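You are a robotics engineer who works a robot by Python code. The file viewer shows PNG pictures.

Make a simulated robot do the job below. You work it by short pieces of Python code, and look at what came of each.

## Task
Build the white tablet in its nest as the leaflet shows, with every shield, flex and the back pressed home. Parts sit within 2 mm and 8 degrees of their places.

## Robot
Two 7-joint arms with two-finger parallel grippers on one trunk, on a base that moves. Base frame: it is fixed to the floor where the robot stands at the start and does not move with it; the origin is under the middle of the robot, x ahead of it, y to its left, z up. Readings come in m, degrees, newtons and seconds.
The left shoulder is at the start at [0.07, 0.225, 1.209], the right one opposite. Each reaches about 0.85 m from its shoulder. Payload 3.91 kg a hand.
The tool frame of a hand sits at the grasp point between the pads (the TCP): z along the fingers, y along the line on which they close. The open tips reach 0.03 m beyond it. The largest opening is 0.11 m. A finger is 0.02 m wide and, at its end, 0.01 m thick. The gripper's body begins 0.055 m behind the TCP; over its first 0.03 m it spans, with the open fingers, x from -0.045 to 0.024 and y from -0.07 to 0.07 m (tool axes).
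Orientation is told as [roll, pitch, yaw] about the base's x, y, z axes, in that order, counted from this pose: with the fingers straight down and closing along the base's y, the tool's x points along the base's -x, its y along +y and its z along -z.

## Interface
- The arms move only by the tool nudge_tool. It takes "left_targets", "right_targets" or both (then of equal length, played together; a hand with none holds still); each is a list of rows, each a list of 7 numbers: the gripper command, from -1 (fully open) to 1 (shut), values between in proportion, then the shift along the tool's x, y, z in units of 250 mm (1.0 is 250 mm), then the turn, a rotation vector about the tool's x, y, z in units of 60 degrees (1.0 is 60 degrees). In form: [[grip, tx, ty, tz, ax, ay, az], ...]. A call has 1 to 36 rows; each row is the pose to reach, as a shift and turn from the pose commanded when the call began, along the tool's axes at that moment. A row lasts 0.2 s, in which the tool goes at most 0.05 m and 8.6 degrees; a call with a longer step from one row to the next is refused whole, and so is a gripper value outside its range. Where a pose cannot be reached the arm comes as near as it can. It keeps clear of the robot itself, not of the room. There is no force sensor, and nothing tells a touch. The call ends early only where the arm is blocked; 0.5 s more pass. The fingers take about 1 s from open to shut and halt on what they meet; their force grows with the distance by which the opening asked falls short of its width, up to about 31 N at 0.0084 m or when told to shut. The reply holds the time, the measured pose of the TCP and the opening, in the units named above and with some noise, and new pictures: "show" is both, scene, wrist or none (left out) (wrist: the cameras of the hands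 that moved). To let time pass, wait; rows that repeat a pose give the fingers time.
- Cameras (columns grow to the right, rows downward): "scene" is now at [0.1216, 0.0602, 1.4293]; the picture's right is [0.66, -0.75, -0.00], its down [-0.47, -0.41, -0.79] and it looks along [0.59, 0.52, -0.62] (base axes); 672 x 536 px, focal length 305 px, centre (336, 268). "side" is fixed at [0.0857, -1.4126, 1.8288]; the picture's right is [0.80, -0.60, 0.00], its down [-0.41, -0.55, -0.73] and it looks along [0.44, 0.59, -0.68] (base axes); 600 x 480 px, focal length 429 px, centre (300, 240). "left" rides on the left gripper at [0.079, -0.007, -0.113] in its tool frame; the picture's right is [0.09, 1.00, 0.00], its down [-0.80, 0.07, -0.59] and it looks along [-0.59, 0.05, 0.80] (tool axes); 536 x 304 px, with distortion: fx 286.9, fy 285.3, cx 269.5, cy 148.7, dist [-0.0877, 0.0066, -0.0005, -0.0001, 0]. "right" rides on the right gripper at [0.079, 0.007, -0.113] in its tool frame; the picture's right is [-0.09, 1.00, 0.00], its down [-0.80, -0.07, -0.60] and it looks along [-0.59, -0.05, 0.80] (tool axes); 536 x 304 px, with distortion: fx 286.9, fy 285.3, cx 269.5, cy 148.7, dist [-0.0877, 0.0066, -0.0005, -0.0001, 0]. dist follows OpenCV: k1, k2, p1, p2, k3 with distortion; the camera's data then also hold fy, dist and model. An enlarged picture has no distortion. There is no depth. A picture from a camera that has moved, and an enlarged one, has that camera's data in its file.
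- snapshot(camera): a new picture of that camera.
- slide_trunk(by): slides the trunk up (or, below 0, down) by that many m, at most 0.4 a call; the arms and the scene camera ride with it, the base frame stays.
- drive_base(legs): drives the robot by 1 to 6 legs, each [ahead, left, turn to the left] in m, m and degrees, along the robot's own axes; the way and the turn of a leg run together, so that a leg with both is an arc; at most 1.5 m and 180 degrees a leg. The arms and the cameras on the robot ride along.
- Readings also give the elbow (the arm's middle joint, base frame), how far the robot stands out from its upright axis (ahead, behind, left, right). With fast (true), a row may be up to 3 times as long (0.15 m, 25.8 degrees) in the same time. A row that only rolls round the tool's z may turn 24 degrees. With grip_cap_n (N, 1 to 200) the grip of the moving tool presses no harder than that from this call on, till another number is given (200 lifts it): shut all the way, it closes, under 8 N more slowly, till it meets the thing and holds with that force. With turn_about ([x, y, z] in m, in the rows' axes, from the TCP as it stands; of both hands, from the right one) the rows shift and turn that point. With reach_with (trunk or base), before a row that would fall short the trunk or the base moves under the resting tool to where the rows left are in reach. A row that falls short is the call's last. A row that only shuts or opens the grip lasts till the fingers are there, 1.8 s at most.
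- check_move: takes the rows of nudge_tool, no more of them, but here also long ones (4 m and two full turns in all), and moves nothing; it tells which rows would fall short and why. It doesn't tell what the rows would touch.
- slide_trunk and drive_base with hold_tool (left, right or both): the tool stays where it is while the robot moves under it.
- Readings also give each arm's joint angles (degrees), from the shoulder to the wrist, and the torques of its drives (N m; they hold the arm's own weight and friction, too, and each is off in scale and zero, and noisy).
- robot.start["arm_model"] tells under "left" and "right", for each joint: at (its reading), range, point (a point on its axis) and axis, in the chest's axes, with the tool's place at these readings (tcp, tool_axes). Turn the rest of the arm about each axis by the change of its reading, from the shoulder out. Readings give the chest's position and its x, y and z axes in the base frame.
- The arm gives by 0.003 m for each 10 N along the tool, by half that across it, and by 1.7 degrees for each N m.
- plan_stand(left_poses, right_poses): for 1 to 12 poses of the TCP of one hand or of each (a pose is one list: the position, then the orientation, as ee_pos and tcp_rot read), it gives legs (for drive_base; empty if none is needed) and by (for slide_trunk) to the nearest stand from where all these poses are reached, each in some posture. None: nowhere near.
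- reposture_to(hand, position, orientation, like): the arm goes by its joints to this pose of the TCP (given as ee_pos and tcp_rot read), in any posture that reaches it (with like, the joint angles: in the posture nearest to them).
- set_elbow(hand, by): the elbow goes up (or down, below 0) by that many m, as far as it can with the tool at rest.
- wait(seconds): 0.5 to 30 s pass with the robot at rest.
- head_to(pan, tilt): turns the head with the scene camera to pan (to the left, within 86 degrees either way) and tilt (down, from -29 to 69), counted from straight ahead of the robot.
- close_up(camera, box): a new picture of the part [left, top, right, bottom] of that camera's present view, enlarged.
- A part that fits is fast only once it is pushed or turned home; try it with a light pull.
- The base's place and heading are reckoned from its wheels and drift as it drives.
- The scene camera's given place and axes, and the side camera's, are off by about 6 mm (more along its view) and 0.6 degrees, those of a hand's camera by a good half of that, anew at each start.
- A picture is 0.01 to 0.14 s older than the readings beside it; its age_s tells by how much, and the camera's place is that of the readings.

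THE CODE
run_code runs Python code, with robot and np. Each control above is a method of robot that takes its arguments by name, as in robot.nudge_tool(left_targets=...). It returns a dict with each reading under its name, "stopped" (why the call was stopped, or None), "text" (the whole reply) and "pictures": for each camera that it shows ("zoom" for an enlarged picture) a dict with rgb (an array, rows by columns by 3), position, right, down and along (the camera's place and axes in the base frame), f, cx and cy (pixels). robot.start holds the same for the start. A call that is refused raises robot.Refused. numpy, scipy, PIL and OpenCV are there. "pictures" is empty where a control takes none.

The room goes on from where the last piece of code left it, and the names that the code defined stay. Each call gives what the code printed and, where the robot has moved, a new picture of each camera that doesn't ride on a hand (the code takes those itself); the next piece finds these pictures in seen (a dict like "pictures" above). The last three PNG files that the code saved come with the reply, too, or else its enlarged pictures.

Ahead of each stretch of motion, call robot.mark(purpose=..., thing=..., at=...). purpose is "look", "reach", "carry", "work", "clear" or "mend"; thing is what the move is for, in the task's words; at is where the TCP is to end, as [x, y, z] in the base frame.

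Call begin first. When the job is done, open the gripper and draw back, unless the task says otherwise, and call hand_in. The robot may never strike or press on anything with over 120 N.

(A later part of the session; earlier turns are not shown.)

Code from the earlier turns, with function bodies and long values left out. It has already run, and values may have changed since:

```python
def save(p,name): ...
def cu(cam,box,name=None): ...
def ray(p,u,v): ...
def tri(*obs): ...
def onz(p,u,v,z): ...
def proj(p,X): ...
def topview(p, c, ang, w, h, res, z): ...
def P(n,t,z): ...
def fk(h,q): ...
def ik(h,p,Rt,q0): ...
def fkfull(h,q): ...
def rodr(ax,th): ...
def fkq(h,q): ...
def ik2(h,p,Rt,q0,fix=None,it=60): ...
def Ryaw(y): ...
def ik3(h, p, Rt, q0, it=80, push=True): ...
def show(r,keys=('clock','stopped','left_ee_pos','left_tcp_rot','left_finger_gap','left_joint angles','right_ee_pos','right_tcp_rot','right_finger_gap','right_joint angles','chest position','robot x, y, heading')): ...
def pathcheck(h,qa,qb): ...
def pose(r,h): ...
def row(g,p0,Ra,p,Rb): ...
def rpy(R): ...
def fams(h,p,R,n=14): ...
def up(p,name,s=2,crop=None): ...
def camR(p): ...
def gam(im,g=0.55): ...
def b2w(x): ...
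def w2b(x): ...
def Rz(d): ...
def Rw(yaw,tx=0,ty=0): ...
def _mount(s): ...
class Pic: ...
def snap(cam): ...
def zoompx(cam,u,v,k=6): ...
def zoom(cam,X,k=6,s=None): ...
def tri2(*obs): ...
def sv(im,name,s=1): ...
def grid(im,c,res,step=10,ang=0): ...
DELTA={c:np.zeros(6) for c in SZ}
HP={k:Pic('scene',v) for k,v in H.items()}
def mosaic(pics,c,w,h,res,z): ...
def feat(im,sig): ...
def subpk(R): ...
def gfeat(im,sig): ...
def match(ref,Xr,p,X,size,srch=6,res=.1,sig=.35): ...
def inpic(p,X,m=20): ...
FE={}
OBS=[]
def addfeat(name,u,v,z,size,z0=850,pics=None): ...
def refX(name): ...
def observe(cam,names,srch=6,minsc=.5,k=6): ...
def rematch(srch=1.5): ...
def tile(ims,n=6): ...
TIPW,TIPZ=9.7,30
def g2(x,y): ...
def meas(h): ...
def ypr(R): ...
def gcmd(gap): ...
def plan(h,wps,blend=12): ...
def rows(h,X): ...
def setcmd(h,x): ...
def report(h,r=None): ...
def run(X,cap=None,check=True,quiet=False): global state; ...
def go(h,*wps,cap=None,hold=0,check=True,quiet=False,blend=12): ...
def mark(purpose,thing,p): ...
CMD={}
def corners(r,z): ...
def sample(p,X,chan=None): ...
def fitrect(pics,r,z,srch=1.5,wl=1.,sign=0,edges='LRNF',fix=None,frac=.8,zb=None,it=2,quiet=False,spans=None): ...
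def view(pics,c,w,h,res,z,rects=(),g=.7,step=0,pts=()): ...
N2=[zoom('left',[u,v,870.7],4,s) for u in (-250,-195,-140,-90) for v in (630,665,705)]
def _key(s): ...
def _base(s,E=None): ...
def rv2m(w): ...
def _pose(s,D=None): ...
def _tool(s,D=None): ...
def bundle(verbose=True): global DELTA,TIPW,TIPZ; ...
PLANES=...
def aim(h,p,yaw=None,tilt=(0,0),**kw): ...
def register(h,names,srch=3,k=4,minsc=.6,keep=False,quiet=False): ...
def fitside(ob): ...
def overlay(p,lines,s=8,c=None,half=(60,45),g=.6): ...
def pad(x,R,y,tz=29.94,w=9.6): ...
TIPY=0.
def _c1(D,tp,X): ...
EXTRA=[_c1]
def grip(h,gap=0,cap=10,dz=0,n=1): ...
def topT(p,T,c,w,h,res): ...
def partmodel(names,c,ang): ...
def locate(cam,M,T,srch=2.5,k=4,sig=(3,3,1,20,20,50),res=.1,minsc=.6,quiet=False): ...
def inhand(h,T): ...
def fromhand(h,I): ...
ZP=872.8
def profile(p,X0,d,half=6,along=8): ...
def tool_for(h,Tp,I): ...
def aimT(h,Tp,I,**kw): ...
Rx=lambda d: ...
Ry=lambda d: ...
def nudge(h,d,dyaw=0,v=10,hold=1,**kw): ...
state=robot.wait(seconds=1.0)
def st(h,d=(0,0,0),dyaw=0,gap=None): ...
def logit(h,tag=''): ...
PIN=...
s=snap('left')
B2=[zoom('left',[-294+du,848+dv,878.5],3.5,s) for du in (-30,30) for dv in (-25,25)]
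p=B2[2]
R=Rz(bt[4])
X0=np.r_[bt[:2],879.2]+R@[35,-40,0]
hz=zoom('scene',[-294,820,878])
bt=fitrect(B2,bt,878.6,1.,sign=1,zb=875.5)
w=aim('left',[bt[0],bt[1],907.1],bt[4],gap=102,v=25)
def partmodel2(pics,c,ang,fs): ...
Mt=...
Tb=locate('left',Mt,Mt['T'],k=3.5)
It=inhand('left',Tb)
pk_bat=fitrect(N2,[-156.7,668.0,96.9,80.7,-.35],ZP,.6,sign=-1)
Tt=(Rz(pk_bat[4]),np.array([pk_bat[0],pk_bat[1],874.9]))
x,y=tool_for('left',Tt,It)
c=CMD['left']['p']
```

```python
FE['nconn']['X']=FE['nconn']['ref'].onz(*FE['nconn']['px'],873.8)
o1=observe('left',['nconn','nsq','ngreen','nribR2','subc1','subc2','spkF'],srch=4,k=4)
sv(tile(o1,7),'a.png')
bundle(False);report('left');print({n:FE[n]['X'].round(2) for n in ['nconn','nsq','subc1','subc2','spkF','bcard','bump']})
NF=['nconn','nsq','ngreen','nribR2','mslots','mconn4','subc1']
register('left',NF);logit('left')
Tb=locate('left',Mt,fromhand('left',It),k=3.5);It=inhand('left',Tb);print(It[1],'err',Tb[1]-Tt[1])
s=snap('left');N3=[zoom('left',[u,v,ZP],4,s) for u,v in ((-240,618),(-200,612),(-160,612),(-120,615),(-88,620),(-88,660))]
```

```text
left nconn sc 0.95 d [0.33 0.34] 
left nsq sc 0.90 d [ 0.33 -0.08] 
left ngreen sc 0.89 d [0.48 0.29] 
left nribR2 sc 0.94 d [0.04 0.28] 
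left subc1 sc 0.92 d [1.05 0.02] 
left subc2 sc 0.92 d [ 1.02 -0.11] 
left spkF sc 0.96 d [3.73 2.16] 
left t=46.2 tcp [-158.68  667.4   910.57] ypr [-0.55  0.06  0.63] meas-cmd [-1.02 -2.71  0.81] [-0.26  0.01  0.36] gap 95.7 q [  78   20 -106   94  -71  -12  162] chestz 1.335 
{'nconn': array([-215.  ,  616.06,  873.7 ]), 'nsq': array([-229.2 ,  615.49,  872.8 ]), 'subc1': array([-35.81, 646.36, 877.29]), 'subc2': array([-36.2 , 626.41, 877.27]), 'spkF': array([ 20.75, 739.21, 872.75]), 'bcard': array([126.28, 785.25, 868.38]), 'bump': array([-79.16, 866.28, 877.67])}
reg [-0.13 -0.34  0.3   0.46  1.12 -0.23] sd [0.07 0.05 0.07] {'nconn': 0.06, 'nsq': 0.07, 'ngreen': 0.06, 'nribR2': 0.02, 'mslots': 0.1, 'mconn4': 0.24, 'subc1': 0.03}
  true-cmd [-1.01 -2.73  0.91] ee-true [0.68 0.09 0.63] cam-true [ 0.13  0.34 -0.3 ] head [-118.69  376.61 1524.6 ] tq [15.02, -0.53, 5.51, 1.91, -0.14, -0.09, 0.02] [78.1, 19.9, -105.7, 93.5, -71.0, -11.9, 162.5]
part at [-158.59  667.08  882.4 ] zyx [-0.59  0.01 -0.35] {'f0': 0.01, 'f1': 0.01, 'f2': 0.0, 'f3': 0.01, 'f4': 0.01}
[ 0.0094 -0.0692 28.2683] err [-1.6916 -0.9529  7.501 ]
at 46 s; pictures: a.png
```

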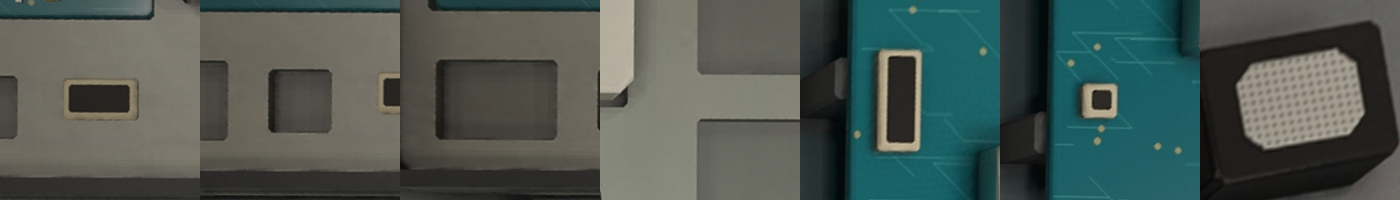

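```python
def settle(h,w,pre=3.0,hold=1,v=None):
    """one correction step to 'pre' mm above the aim, then straight down"""
    c=CMD[h];x=np.r_[w['p'],w.get('yaw',c['yaw']),w.get('tilt',c['tilt']),w.get('gap',c['gap'])];a=st(h)
    top=x.copy();top[2]=min(a[2],x[2]+pre) if a[2]>x[2] else x[2];n=max(1,int(np.ceil(max(np.linalg.norm(top[:3]-a[:3])/5,np.linalg.norm(top[3:6]-a[3:6])/4))))
    X=[a+(top-a)*k/n for k in range(1,n+1)]+([x] if top[2]>x[2] else [])+[x]*hold
    return run({h:np.array(X)},check=False,quiet=True)
Tq=(Tt[0],Tt[1]+[0,0,.3]);w=aimT('left',Tq,It);print(w)
settle('left',w)
register('left',NF);report('left');logit('left')
Tb=locate('left',Mt,fromhand('left',It),k=3.5);print('err',Tb[1]-Tt[1],inhand('left',Tb)[1]);sv(gam(snap('left').rgb,.8),'a.png',2)
```

```text
{'p': array([-155.9784,  670.8943,  902.5571]), 'yaw': np.float64(-0.02169300309824962), 'tilt': array([ 0.0646, -0.0741])}
reg [ 0.65 -0.35 -0.32  0.64 -0.15 -2.3 ] sd [0.06 0.04 0.06] {'nconn': 0.05, 'nsq': 0.07, 'ngreen': 0.07, 'nribR2': 0.02, 'mslots': 0.07, 'mconn4': 0.26, 'subc1': 0.02}
left t=47.5 tcp [-156.95  669.16  903.84] ypr [-0.07 -0.13  0.  ] meas-cmd [-0.98 -1.73  1.28] [-0.05 -0.19  0.08] gap 95.7 q [  77   19 -106   92  -70  -13  162] chestz 1.335 
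  true-cmd [-0.98 -1.73  1.28] ee-true [ 0.72 -0.47 -1.34] cam-true [-0.65  0.35  0.32] head [-118.21  376.14 1524.7 ] tq [14.12, -0.72, 5.19, 1.57, -0.28, 0.11, 0.05] [77.3, 19.3, -106.0, 92.4, -70.2, -12.9, 162.4]
part at [-156.95  669.1   875.9 ] zyx [-0.09  0.05  1.22] {'f0': 0.01, 'f1': 0.01, 'f2': 0.0, 'f3': 0.0, 'f4': 0.01}
err [-0.0561  1.0655  1.0019] [ 0.0581 -0.0639 27.9358]
at 48 s; pictures: scene, side, a.png
```

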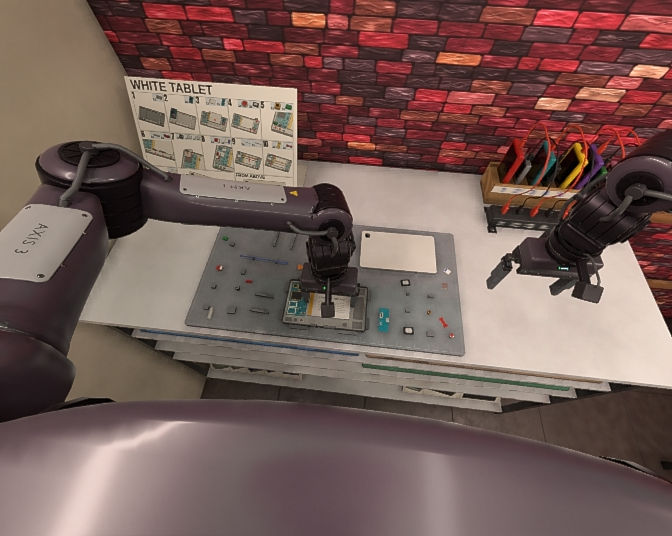

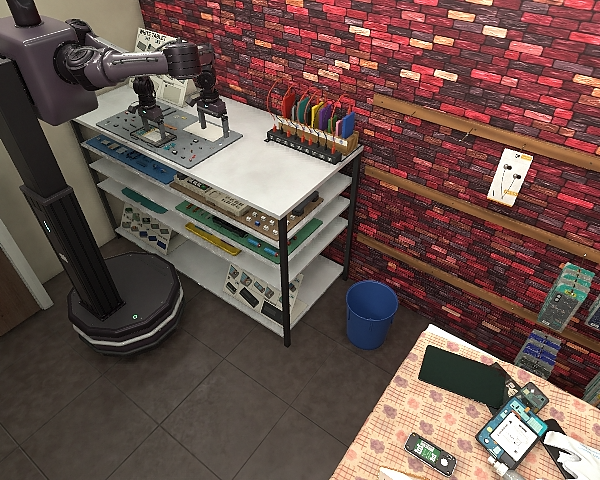

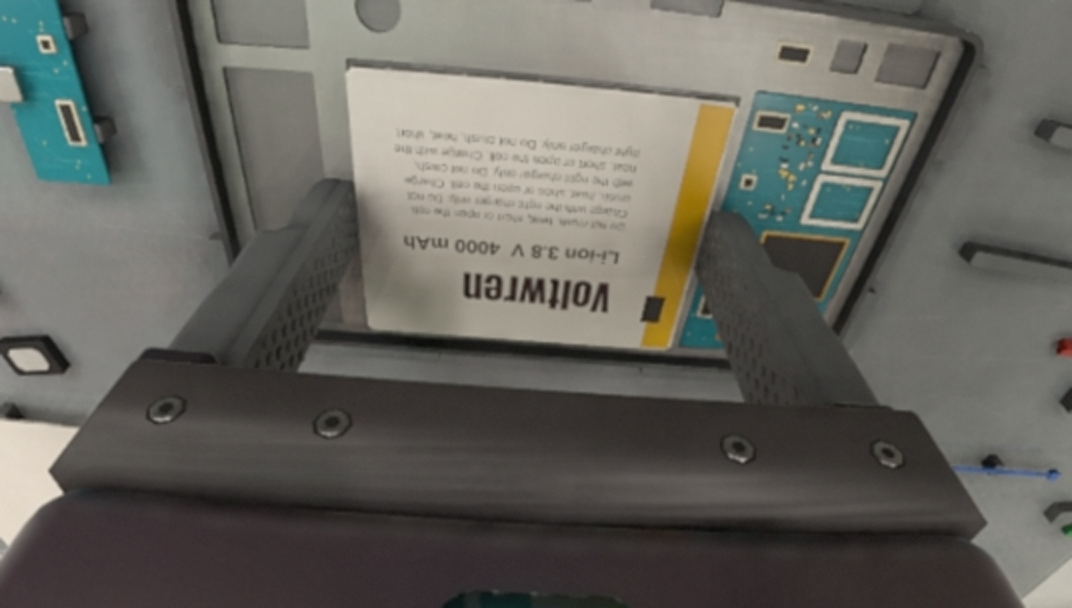

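```python
d=np.array([0,-1.3,-.5])
run({'left':np.array([st('left',d),st('left',d)])},check=False,quiet=True)
register('left',NF);report('left');logit('left')
Tb=locate('left',Mt,fromhand('left',It),k=3.5,sig=(3,3,3,50,50,50));print('err',Tb[1]-Tt[1],inhand('left',Tb)[1]);sv(gam(snap('left').rgb,.8),'a.png',1)
```

```text
reg [ 0.66 -0.36 -0.27  0.62 -0.09 -2.29] sd [0.06 0.04 0.06] {'nconn': 0.06, 'nsq': 0.05, 'ngreen': 0.07, 'nribR2': 0.01, 'mslots': 0.07, 'mconn4': 0.24, 'subc1': 0.02}
left t=48.0 tcp [-156.88  668.94  903.82] ypr [-0.03 -0.13 -0.02] meas-cmd [-0.9  -0.65  1.77] [-0.01 -0.2   0.06] gap 95.7 q [  77   19 -106   92  -70  -13  162] chestz 1.335 
  true-cmd [-0.9  -0.65  1.77] ee-true [ 0.77 -0.51 -1.32] cam-true [-0.66  0.36  0.27] head [-118.37  375.98 1524.8 ] tq [12.78, -0.59, 4.28, 2.19, -0.19, 0.19, 0.05] [77.3, 19.3, -106.0, 92.4, -70.2, -12.9, 162.5]
part at [-156.88  668.89  875.89] zyx [-0.05  0.05  1.25] {'f0': 0.01, 'f1': 0.01, 'f2': 0.0, 'f3': 0.0, 'f4': 0.0}
err [0.014  0.8561 0.9897] [ 0.0574 -0.0605 27.9338]
at 48 s; pictures: scene, side, a.png
```

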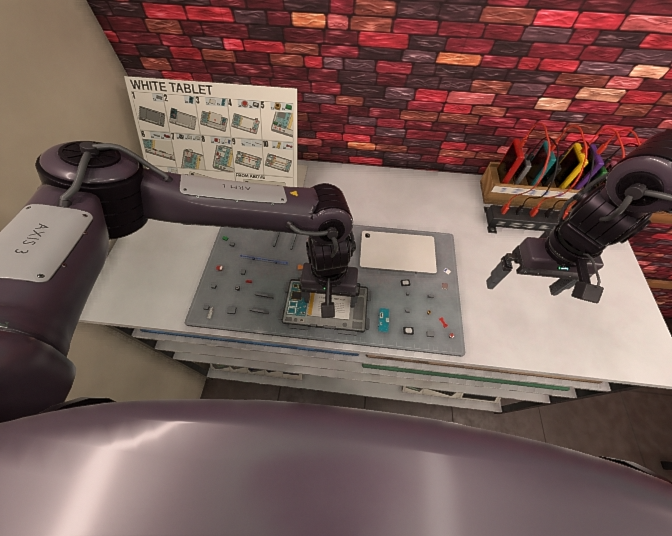

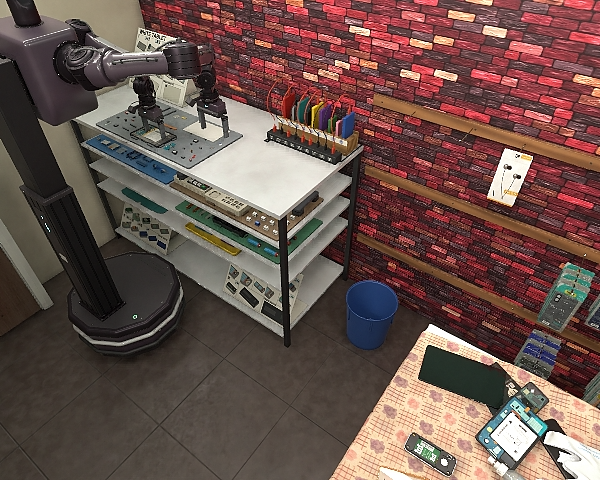

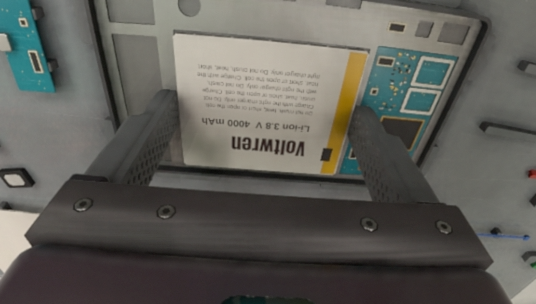

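```python
run({'left':np.array([st('left',(0,-.7,1.0)),st('left',(0,-.7,1.0))])},check=False,quiet=True)
register('left',NF);report('left');logit('left')
Tb=locate('left',Mt,fromhand('left',It),k=3.5,sig=(3,3,3,50,50,50));print('err',Tb[1]-Tt[1],inhand('left',Tb)[1]);sv(gam(snap('left').rgb,.8),'a.png',1)
```

```text
reg [ 0.46 -0.84 -0.48 -0.16  2.06 -0.6 ] sd [0.07 0.04 0.07] {'nconn': 0.07, 'nsq': 0.1, 'ngreen': 0.06, 'nribR2': 0.02, 'mslots': 0.25, 'mconn4': 0.33, 'subc1': 0.03}
left t=48.6 tcp [-157.01  667.74  903.47] ypr [-0.08 -0.11  0.05] meas-cmd [-1.03 -1.16  0.41] [-0.06 -0.17  0.12] gap 95.7 q [  77   20 -106   93  -70  -13  162] chestz 1.335 
  true-cmd [-1.03 -1.16  0.41] ee-true [-0.38 -0.67 -0.27] cam-true [-0.46  0.84  0.48] head [-118.09  376.52 1524.6 ] tq [13.72, -0.2, 4.45, 2.1, -0.53, 0.05, 0.07] [77.2, 19.5, -106.0, 92.7, -70.2, -12.9, 162.5]
part at [-157.    667.66  875.58] zyx [-0.11  0.03  0.83] {'f0': 0.01, 'f1': 0.01, 'f2': 0.0, 'f3': 0.0, 'f4': 0.0}
err [-0.1018 -0.3731  0.6815] [ 0.0472 -0.0651 27.8835]
at 49 s; pictures: scene, side, a.png
```

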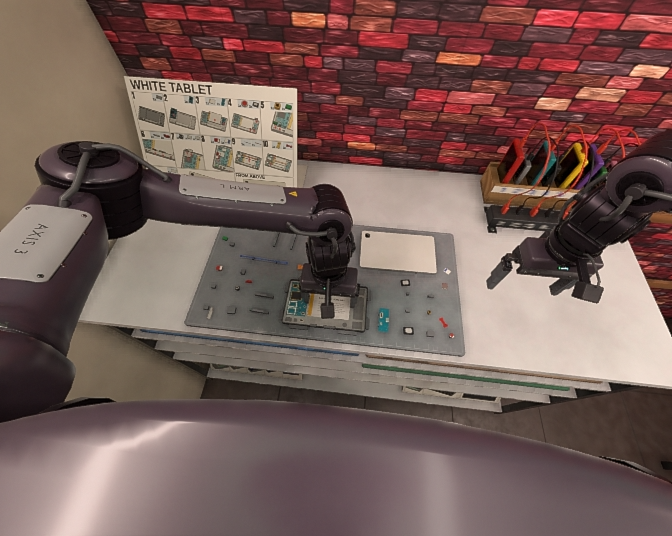

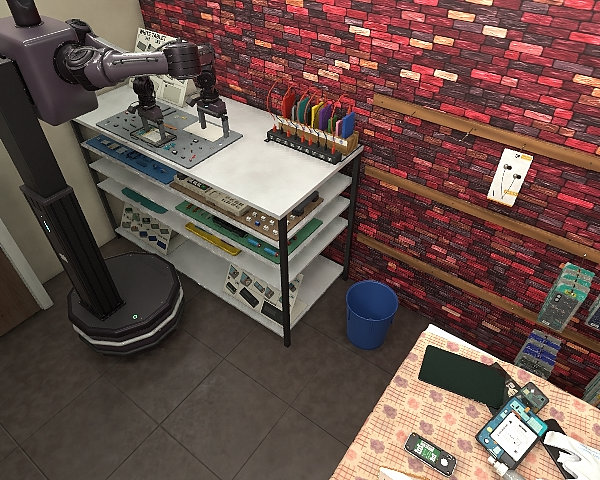

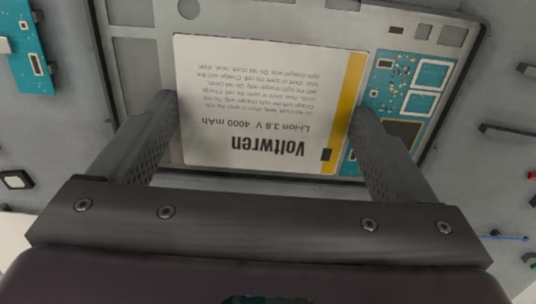

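```python
mark('clear','battery',meas('left')[0])
run({'left':np.array([st('left',gap=100)])},check=False,quiet=True)
register('left',NF);report('left');logit('left')
Tb=locate('left',Mt,(Tt[0],Tt[1]+[0,0,.2]),k=3.5,sig=(3,3,3,50,50,50));print('err',Tb[1]-Tt[1]);sv(gam(snap('left').rgb,.8),'a.png',2)
```

```text
reg [ 0.42 -0.71 -0.57 -0.29  1.87 -1.43] sd [0.07 0.04 0.07] {'nconn': 0.09, 'nsq': 0.1, 'ngreen': 0.05, 'nribR2': 0.0, 'mslots': 0.28, 'mconn4': 0.31, 'subc1': 0.03}
left t=49.5 tcp [-157.15  667.56  903.32] ypr [-0.16 -0.18  0.1 ] meas-cmd [-1.17 -1.34  0.26] [-0.14 -0.25  0.18] gap 99.4 q [  78   19 -107   93  -70  -12  163] chestz 1.335 
  true-cmd [-1.17 -1.34  0.26] ee-true [-0.33 -0.78 -0.22] cam-true [-0.42  0.71  0.57] head [-118.28  376.27 1524.9 ] tq [14.63, -0.58, 4.91, 1.65, -0.32, -0.04, 0.09] [77.8, 19.2, -106.9, 92.7, -69.7, -12.4, 162.9]
part at [-157.18  667.61  875.08] zyx [-0.3   0.02  0.15] {'f0': 0.0, 'f1': 0.01, 'f2': 0.0, 'f3': 0.01, 'f4': 0.01}
err [-0.2865 -0.4279  0.1838]
at 50 s; pictures: scene, side, a.png
```

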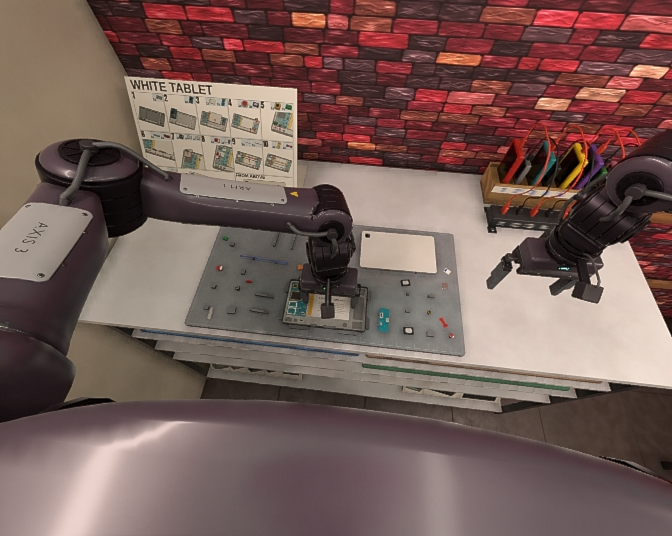

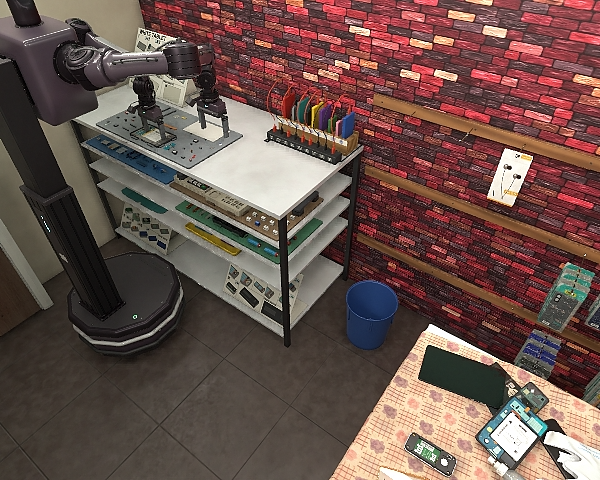

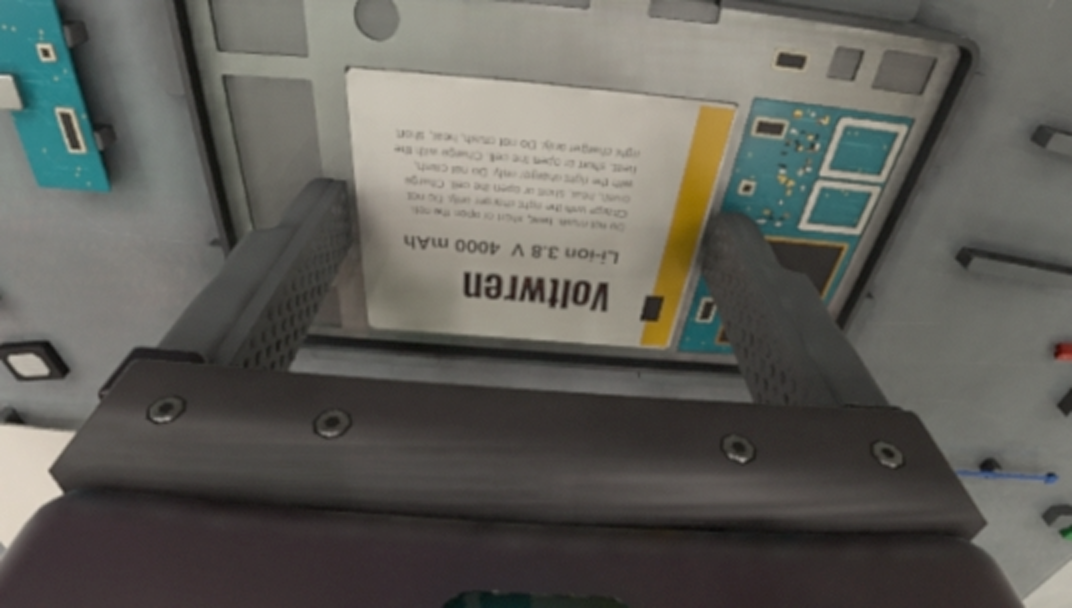

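```python
s=snap('left');N4=[zoom('left',[u,v,ZP],4,s) for u,v in ((-240,618),(-200,612),(-160,612),(-120,615),(-88,620),(-88,660))]
TBAT=Tb
sv(view(N4+N3,(-165,618),200,36,.12,ZP,step=10),'a.png')
pk_sub=fitrect(N2+[HP['nest']],[-88.5,659.6,22.7,56.7,-.33],ZP,1.5,sign=-1)
pk_spF=fitrect(N2+[HP['nest']],[-88.2,701.8,22.7,16.7,-.33],ZP,1.5,sign=-1)
pk_spN=fitrect([HP['nest']],[-88.8,617.5,22.7,16.7,-.33],ZP,1.5,sign=-1)
pk_grn=fitrect(N4[:1],[-244.9,615.5,14.7,9.7,-.33],ZP,1.5,sign=-1)
pk_gld=fitrect(N4[:1],[-229.2,615.5,7.7,7.7,-.33],ZP,1.5,sign=-1)
sv(view([HP['R'],HP['R2'],HP['back']],(45,690),200,230,.17,874,step=10),'b.png')
sv(view([HP['L1'],HP['L2']],(-380,715),180,250,.17,872,step=10),'c.png')
```

```text
rect [-88.91 659.65  22.62  56.64  -0.31] res {'F': (44, 0.03), 'L': (51, 0.01), 'N': (24, 0.0), 'R': (32, 0.02)}
rect [-88.69 701.64  22.63  16.66  -0.27] res {'F': (28, 0.03), 'L': (30, 0.01), 'N': (45, 0.03), 'R': (23, 0.02)}
rect [-89.07 617.66  22.77  16.72  -0.29] res {'F': (10, 0.06), 'L': (10, 0.1), 'N': (10, 0.03), 'R': (10, 0.06)}
rect [-245.24  615.54   14.67    9.69   -0.45] res {'F': (10, 0.0), 'L': (10, 0.02), 'N': (10, 0.0), 'R': (10, 0.01)}
rect [-229.22  615.45    7.66    7.69   -0.31] res {'F': (10, 0.0), 'L': (10, 0.0), 'N': (10, 0.0), 'R': (10, 0.0)}
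at 50 s; pictures: a.png, b.png, c.png
```

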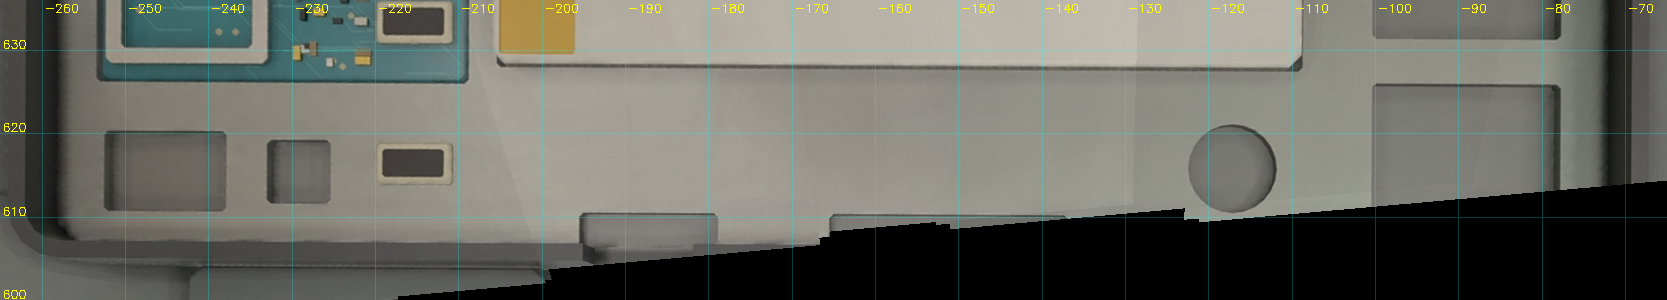

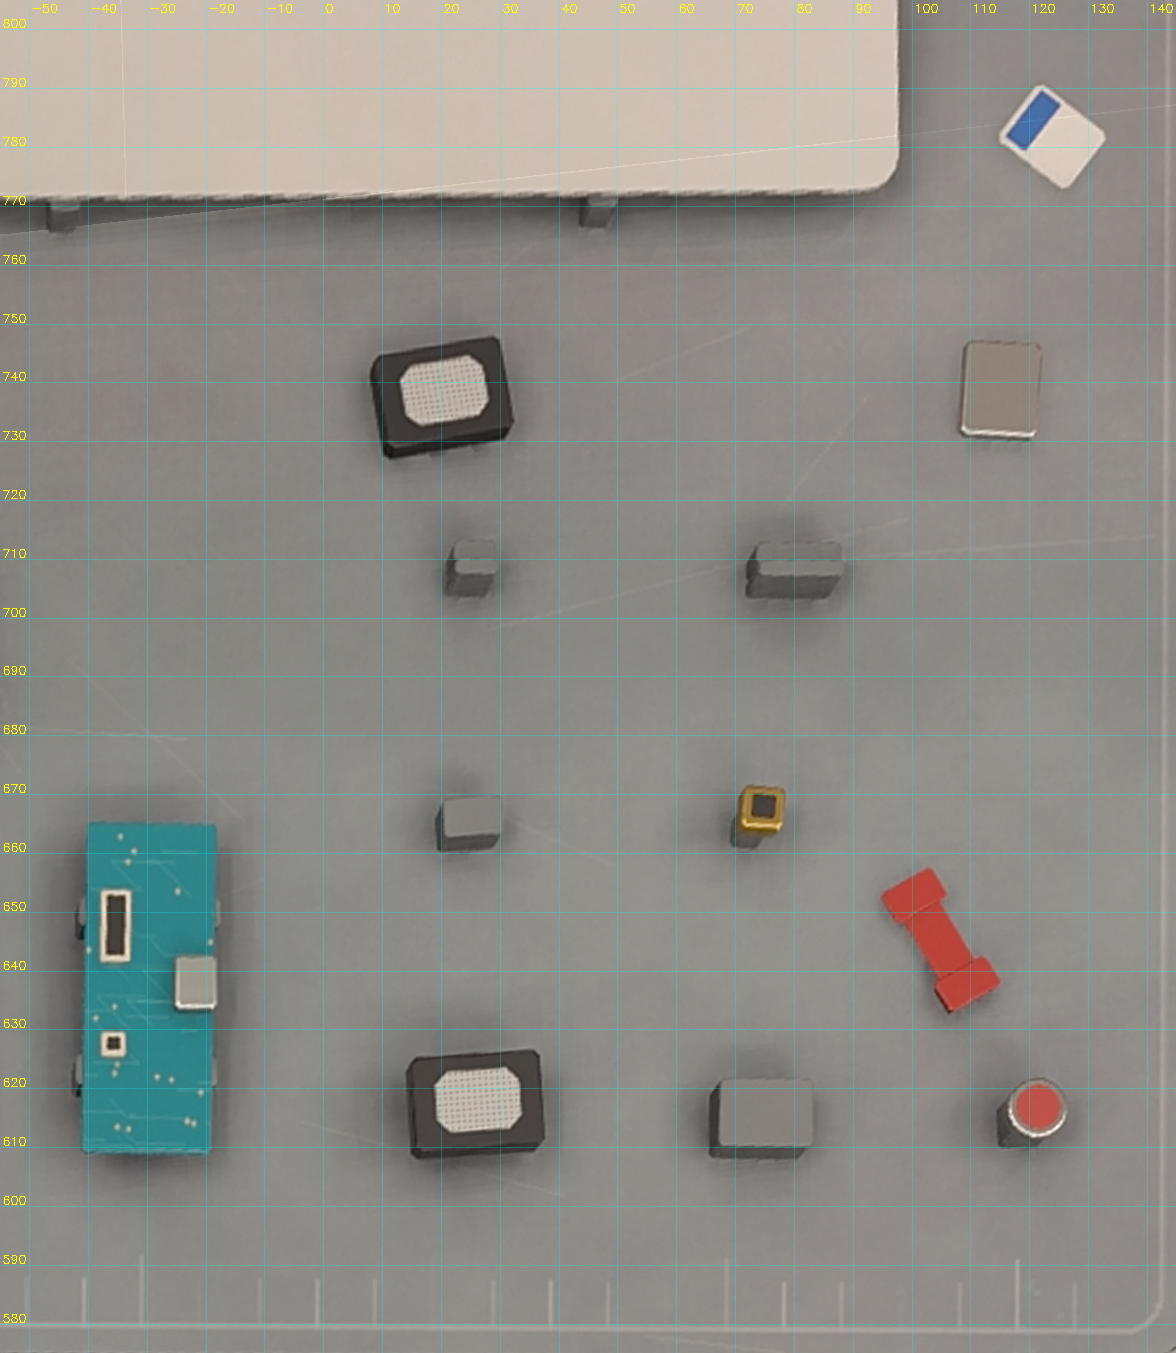

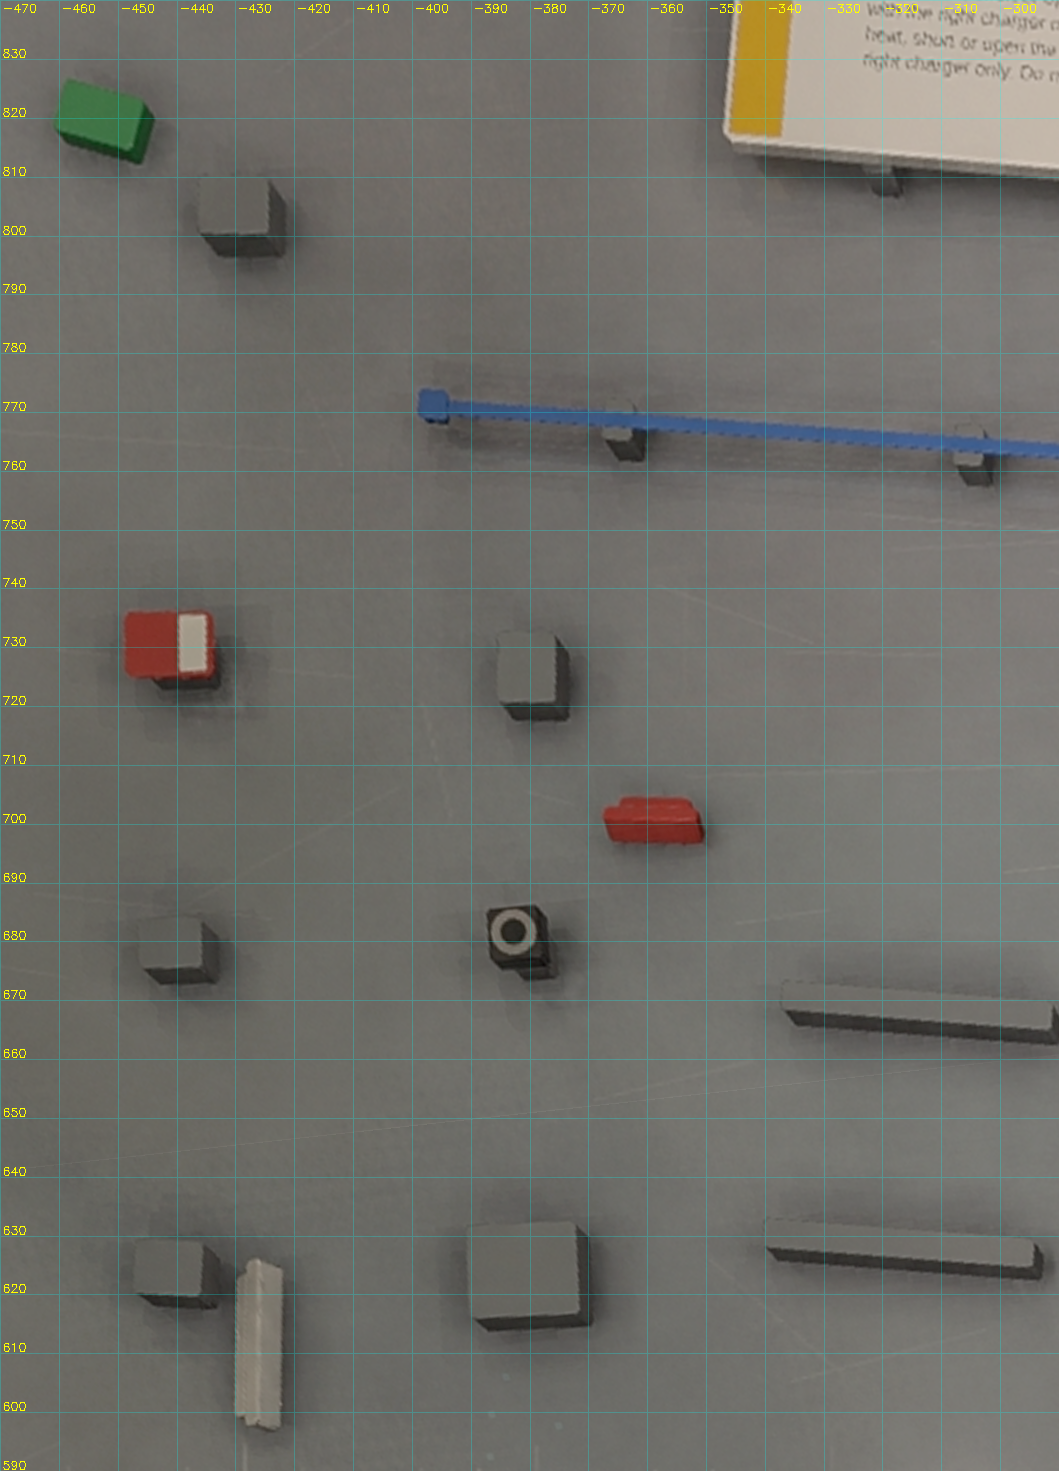

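```python
sb=fitrect(HP['R'],[-29.7,636,22,56,-.8],876.2,1.5,wl=0)
mark('reach','sub-board',[sb[0],sb[1],905.2])
c=CMD['left']['p']
XL=plan('left',[dict(p=c+[0,0,22],v=80),dict(p=[-452,820,945],yaw=-107,tilt=(0,0),gap=16),dict(p=[-452,820,925],v=60)])
XR=plan('right',[dict(p=[sb[0]+5,sb[1],940],yaw=90+sb[4],tilt=(0,0),gap=66),dict(p=[sb[0],sb[1],920],v=50)])
XR=np.vstack([[st('right')]*2,XR]);print(len(XL),len(XR))
run({'left':XL,'right':XR})
sv(np.vstack([snap('right').rgb,snap('left').rgb]),'a.png',2)
```

```text
rect [-30.   636.2   22.14  56.17  -1.08] res {'F': (10, 0.06), 'L': (10, 0.04), 'N': (10, 0.06), 'R': (10, 0.06)}
18 17
left t=55.1 tcp [-451.73  818.54  925.12] ypr [-107.29   -0.06   -0.37] meas-cmd [ 0.27 -1.46  0.12] [-0.29 -0.06 -0.37] gap 16.2 q [  87   39 -120   63  -60   12   11] chestz 1.346 
right t=55.1 tcp [-32.06 634.95 921.09] ypr [88.92  0.2  -0.12] meas-cmd [-2.06 -1.25  1.09] [-0.    0.2  -0.12] gap 65.8 q [  93   21 -126  107  -56   -7   84] chestz 1.346
at 55 s; pictures: scene, side, a.png
```

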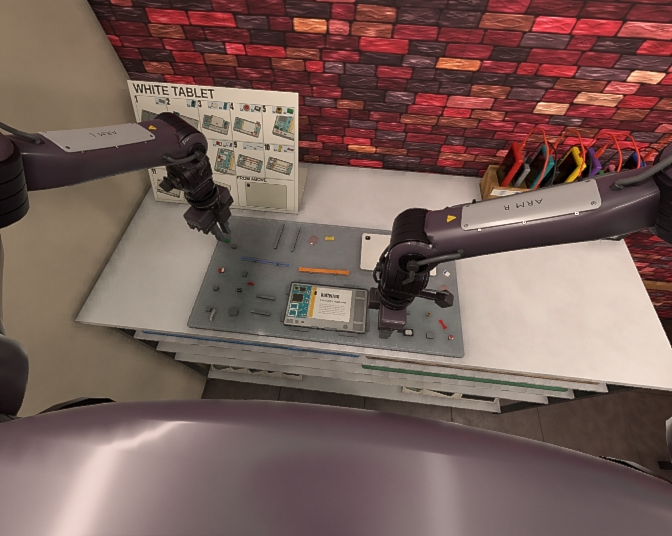

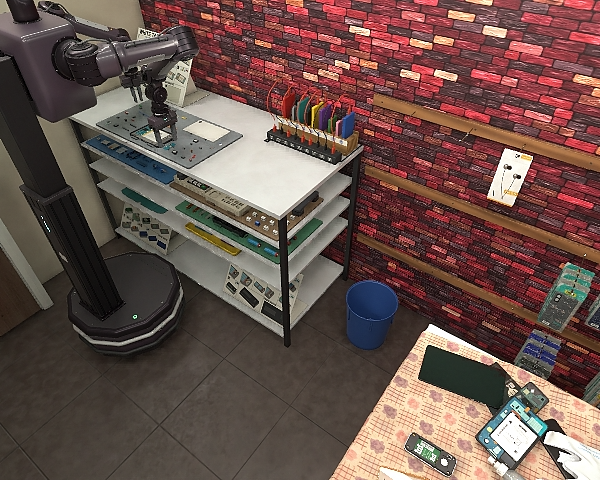

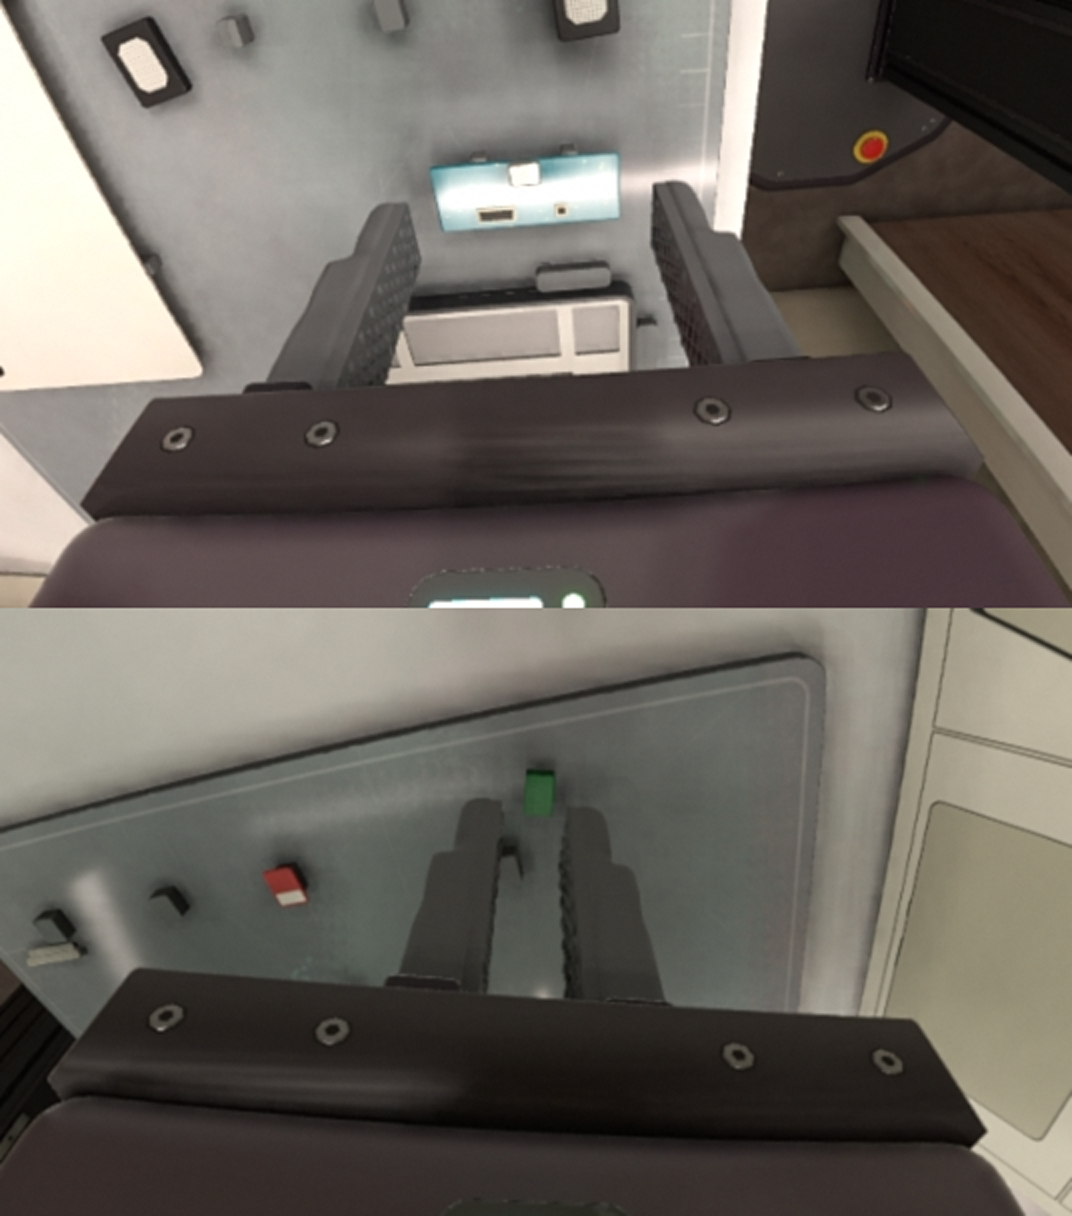

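```python
addfeat('nribRR',-77.8,628.6,ZP,(9,14),z0=ZP);addfeat('tick2',-6,584,868.1,(24,14),z0=868.1);addfeat('nspN',-100.3,609.5,ZP,(10,7),z0=ZP)
addfeat('backNL',-88,775,876.5,(14,14),z0=876.5)
PLANES['plate']+=['nribRR','nspN'];PLANES['mat']=['tick1','tick2'];PLANES['subc']=['subc1','subc2']
o1=observe('right',['subc1','subc2','spkF','nribRR','nribR2','tick2','nspN'],srch=4,k=4)
o2=observe('left',['rcard'],srch=4,k=5)
sv(tile(o1+o2,8),'a.png')
bundle();report('right')
TZ={}
ims=[]
for h in ('right','left'):
    s=snap(h);x,R=s.tool();g=state[h+'_finger_gap']*500+TIPY
    for sg in (-1,1):
        p=zoom(h,x+R@[0,sg*g,30],6,s);TZ[h,sg]=p
        ims.append(overlay(p,[(pad(x,R,sg*g,TIPZ,TIPW),(255,0,255))],s=3,c=x+R@[0,sg*g,30],half=(70,120)))
sv(np.hstack(ims),'b.png')
```

```text
right subc1 sc 0.54 d [-0.19  0.23] 
right subc2 sc 0.67 d [0.66 0.26] 
right spkF sc 0.96 d [-0.36  0.35] 
right nribRR sc 0.43 d [1.78 0.03] DROP
right nribR2 sc 0.82 d [-0.16 -0.04] 
right tick2 sc 0.97 d [-0.16  0.2 ] 
right nspN sc 0.59 d [ 0.03 -1.31] 
left rcard sc 0.87 d [0.9  0.27] 
scene [ 0.83 -7.06 -4.28  7.68  8.62 -5.59] sd [0.87 0.93 0.35 1.24 1.17 0.46]
left [ 1.66 -0.7   2.44  2.49  2.08 -4.69] sd [0.17 0.27 0.24 1.42 0.86 0.57]
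right [ 0.46  0.25 -0.03  0.37  8.87  0.14] sd [0.45 0.45 0.33 2.38 2.4  0.94]
stop left [-530.  836. 1038.] [-0.74 -0.41 -0.11 -0.02  0.08 -0.15]
stop left [-476.  623. 1143.] [ 0.13 -0.91  0.06 -0.2  -0.23 -0.21]
stop left [-310.  663. 1027.] [ 0.1   1.04  0.03  0.17 -0.13  0.21]
stop left [-296.  770. 1026.] [ 0.99 -0.03  0.97  0.01 -0.11 -0.71]
stop left [-229.  587. 1078.] [-0.65 -0.74 -0.17 -0.13  0.22 -1.17]
stop left [-160.  716. 1013.] [ 0.03  0.62 -1.88  0.29 -0.4   0.79]
stop left [-159.  717. 1024.] [ 0.59 -0.29  0.05  0.02  0.09  0.01]
stop left [-159.  717. 1024.] [ 0.4  -0.42  0.08  0.28 -0.16  0.02]
stop left [-153.  590. 1024.] [-0.14 -0.26  0.13 -0.64  1.2   0.01]
stop right [  47.  626. 1034.] [ 0.13 -0.09 -0.1  -0.55  0.24 -1.52]
stop right [ 211.  603. 1143.] [-0.72  0.69  0.41  0.42 -0.03  1.07]
stop right [ 213.  603. 1143.] [-1.16  0.11  0.15 -0.59  0.29 -0.21]
tip [ 9.68 29.91  0.85] rms 0.71 worst [('nspN', 'scene', array([0.2, 8.3]))] tips [ 0.4  0.7  0.2  2.2 -1.1  0.1 -0.4 -0.5  0.   0.3 -0.3  0.3 -0.5  0.3  0.4 -1.3 -0.4 -0.4  1.9 -0.8]
battxt [-289.54  830.57  878.83] [0.16 0.34 0.61]
bcard [126.4  785.34 868.16] [0.25 0.33 0.54]
bchipL [-172.56  789.12  869.31] [0.08 0.11 0.16]
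bchipS [-197.79  781.81  869.31] [0.05 0.08 0.11]
bconn1 [-187.83  812.07  870.49] [0.13 0.35 0.55]
bconn2 [-165.8   811.8   870.49] [0.09 0.35 0.55]
bconn4 [-128.78  809.29  870.49] [0.13 0.34 0.54]
bslots [-140.97  782.5   870.76] [0.1  0.3  0.62]
bump [-79.08 866.84 877.02] [0.16 0.44 0.56]
camring [-379.59  678.09  879.58] [0.34 0.26 0.57]
coaxR [-276.06  760.09  875.9 ] [0.03 0.03 0.03]
nconn [-215.    616.06  873.64] [0.18 0.13 0.49]
ngreen [-244.8   615.43  872.8 ] [0.03 0.03 0.03]
nribF [-206.64  707.95  872.8 ] [0.03 0.03 0.03]
nribN [-206.88  626.99  872.8 ] [0.03 0.03 0.03]
nribR [-100.09  690.83  872.79] [0.03 0.03 0.03]
nribR2 [-100.04  628.26  872.79] [0.03 0.03 0.03]
nspN [-100.18  608.42  872.82] [0.11 0.14 0.08]
nsq [-229.18  615.47  872.8 ] [0.1  0.08 0.09]
oflexL [-243.03  752.42  876.11] [0.03 0.03 0.03]
oflexR [-124.31  755.85  876.11] [0.1  0.1  0.11]
rcard [-437.99  728.44  876.31] [0.19 0.18 0.3 ]
shL [-220.67  845.06  869.51] [0.1  0.19 0.23]
spkF [ 20.85 739.41 872.42] [0.18 0.2  0.31]
subc1 [-35.79 646.45 877.01] [0.12 0.1  0.19]
subc2 [-35.88 626.56 876.77] [0.13 0.09 0.19]
tick1 [-247.17  585.81  868.11] [0.1  0.1  0.18]
tick2 [ -6.1  584.   868.12] [0.16 0.12 0.2 ]
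volt [-295.45  868.83  878.83] [0.18 0.5  0.62]
yflex [-181.24  858.43  870.6 ] [0.09 0.14 0.2 ]
right t=55.1 tcp [-31.93 634.86 921.  ] ypr [88.83  0.17 -0.13] meas-cmd [-1.93 -1.34  1.  ] [-0.09  0.17 -0.13] gap 65.8 q [  93   21 -126  107  -56   -7   84] chestz 1.346
at 55 s; pictures: a.png, b.png
```

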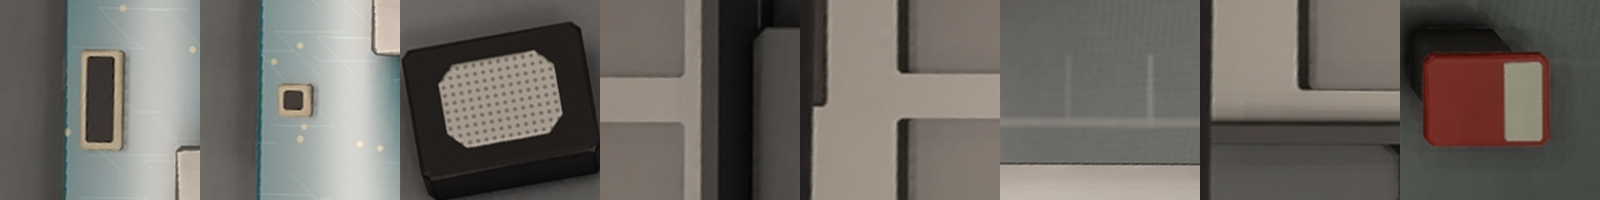

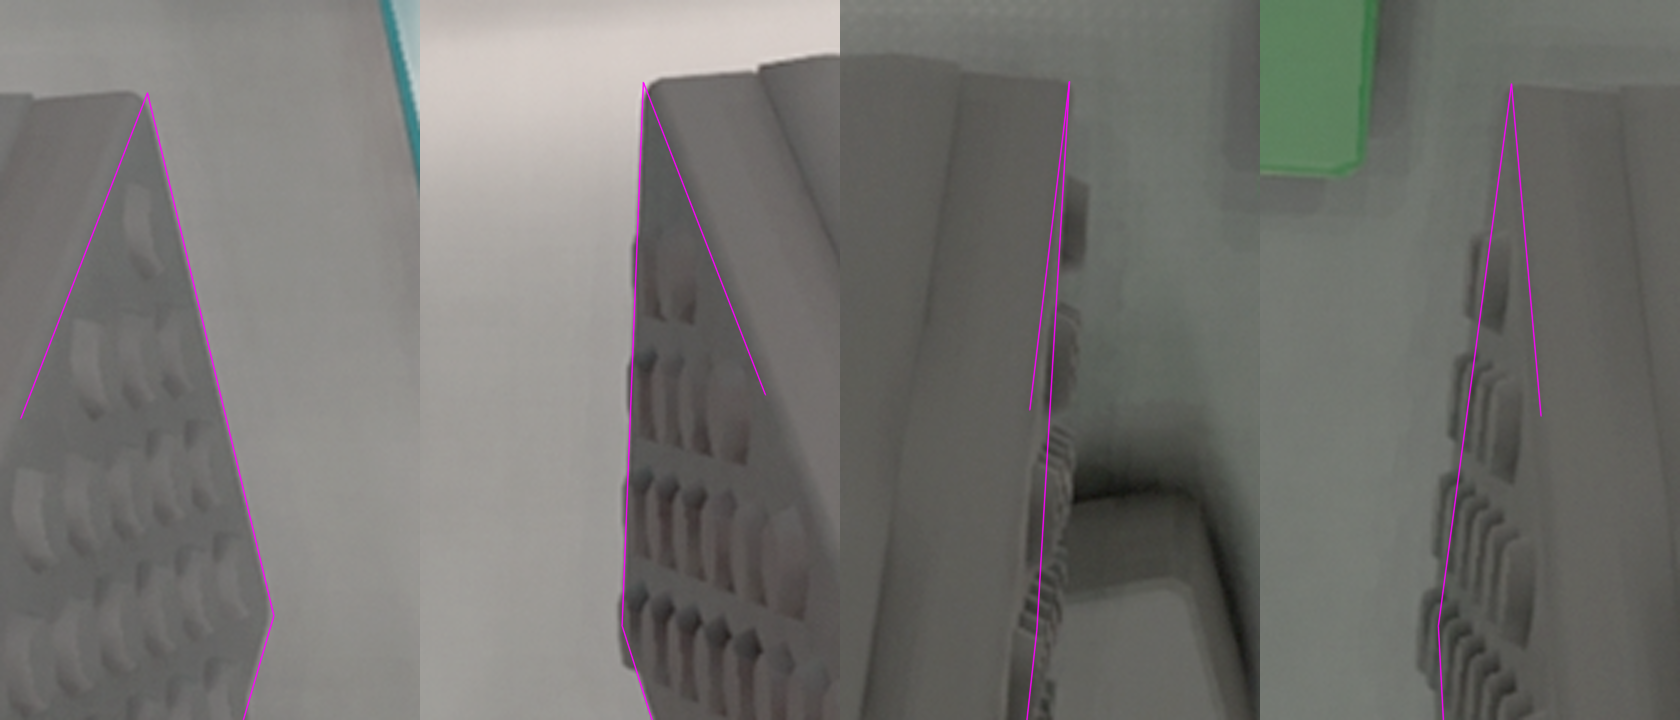

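```python
OBS[:]=[o for o in OBS if not(o['n']=='nspN' or (o['p'].cam=='right' and o['n'] in('subc1','subc2')))]
bundle(False);report('right');print({n:FE[n]['X'].round(2) for n in ['subc1','subc2','spkF']},DELTA['right'])
s=snap('right');S1=[zoom('right',[-30,636+dv,876],5,s) for dv in (-15,15)]
for z in (875.6,876.2):
    r1=fitrect(S1,sb,z,1.2,wl=.3,zb=z-1);r2=fitrect(HP['R'],sb,z,1.2,wl=.3,zb=z-1);r3=fitrect(N4[-2:]+[o['p'] for o in OBS if o['n'] in('subc1','subc2')],sb,z,1.2,wl=.3,zb=z-1,edges='LF',fix=[2,3])
sv(view(S1,(-30,636),40,70,.08,876.2,[r1]),'a.png')
```

```text
right t=55.1 tcp [-31.88 634.89 921.02] ypr [88.88  0.19 -0.13] meas-cmd [-1.88 -1.31  1.02] [-0.05  0.19 -0.13] gap 65.8 q [  93   21 -126  107  -56   -7   84] chestz 1.346 
{'subc1': array([-35.82, 646.36, 877.34]), 'subc2': array([-36.23, 626.41, 877.33]), 'spkF': array([ 20.74, 739.22, 872.84])} [ 0.1228  0.2327 -0.0105  0.2663 10.7679 -0.2105]
rect [-30.3  636.51  21.87  56.15  -1.  ] res {'F': (8, 0.03), 'L': (18, 0.0), 'N': (8, 0.0), 'R': (17, 0.04)}
rect [-29.86 636.65  22.02  55.86  -1.01] res {'F': (10, 0.06), 'L': (10, 0.04), 'N': (10, 0.04), 'R': (10, 0.08)}
rect [-29.03 636.47  22.14  56.17  -0.79] res {'F': (10, 0.01), 'L': (16, 0.05)}
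rect [-30.01 636.47  21.79  55.95  -1.  ] res {'F': (8, 0.03), 'L': (18, 0.0), 'N': (8, 0.02), 'R': (17, 0.03)}
rect [-29.94 636.41  22.    55.81  -1.02] res {'F': (10, 0.06), 'L': (10, 0.04), 'N': (10, 0.04), 'R': (10, 0.06)}
rect [-29.5  636.16  22.14  56.17  -0.79] res {'F': (10, 0.0), 'L': (16, 0.04)}
at 55 s; pictures: a.png
```

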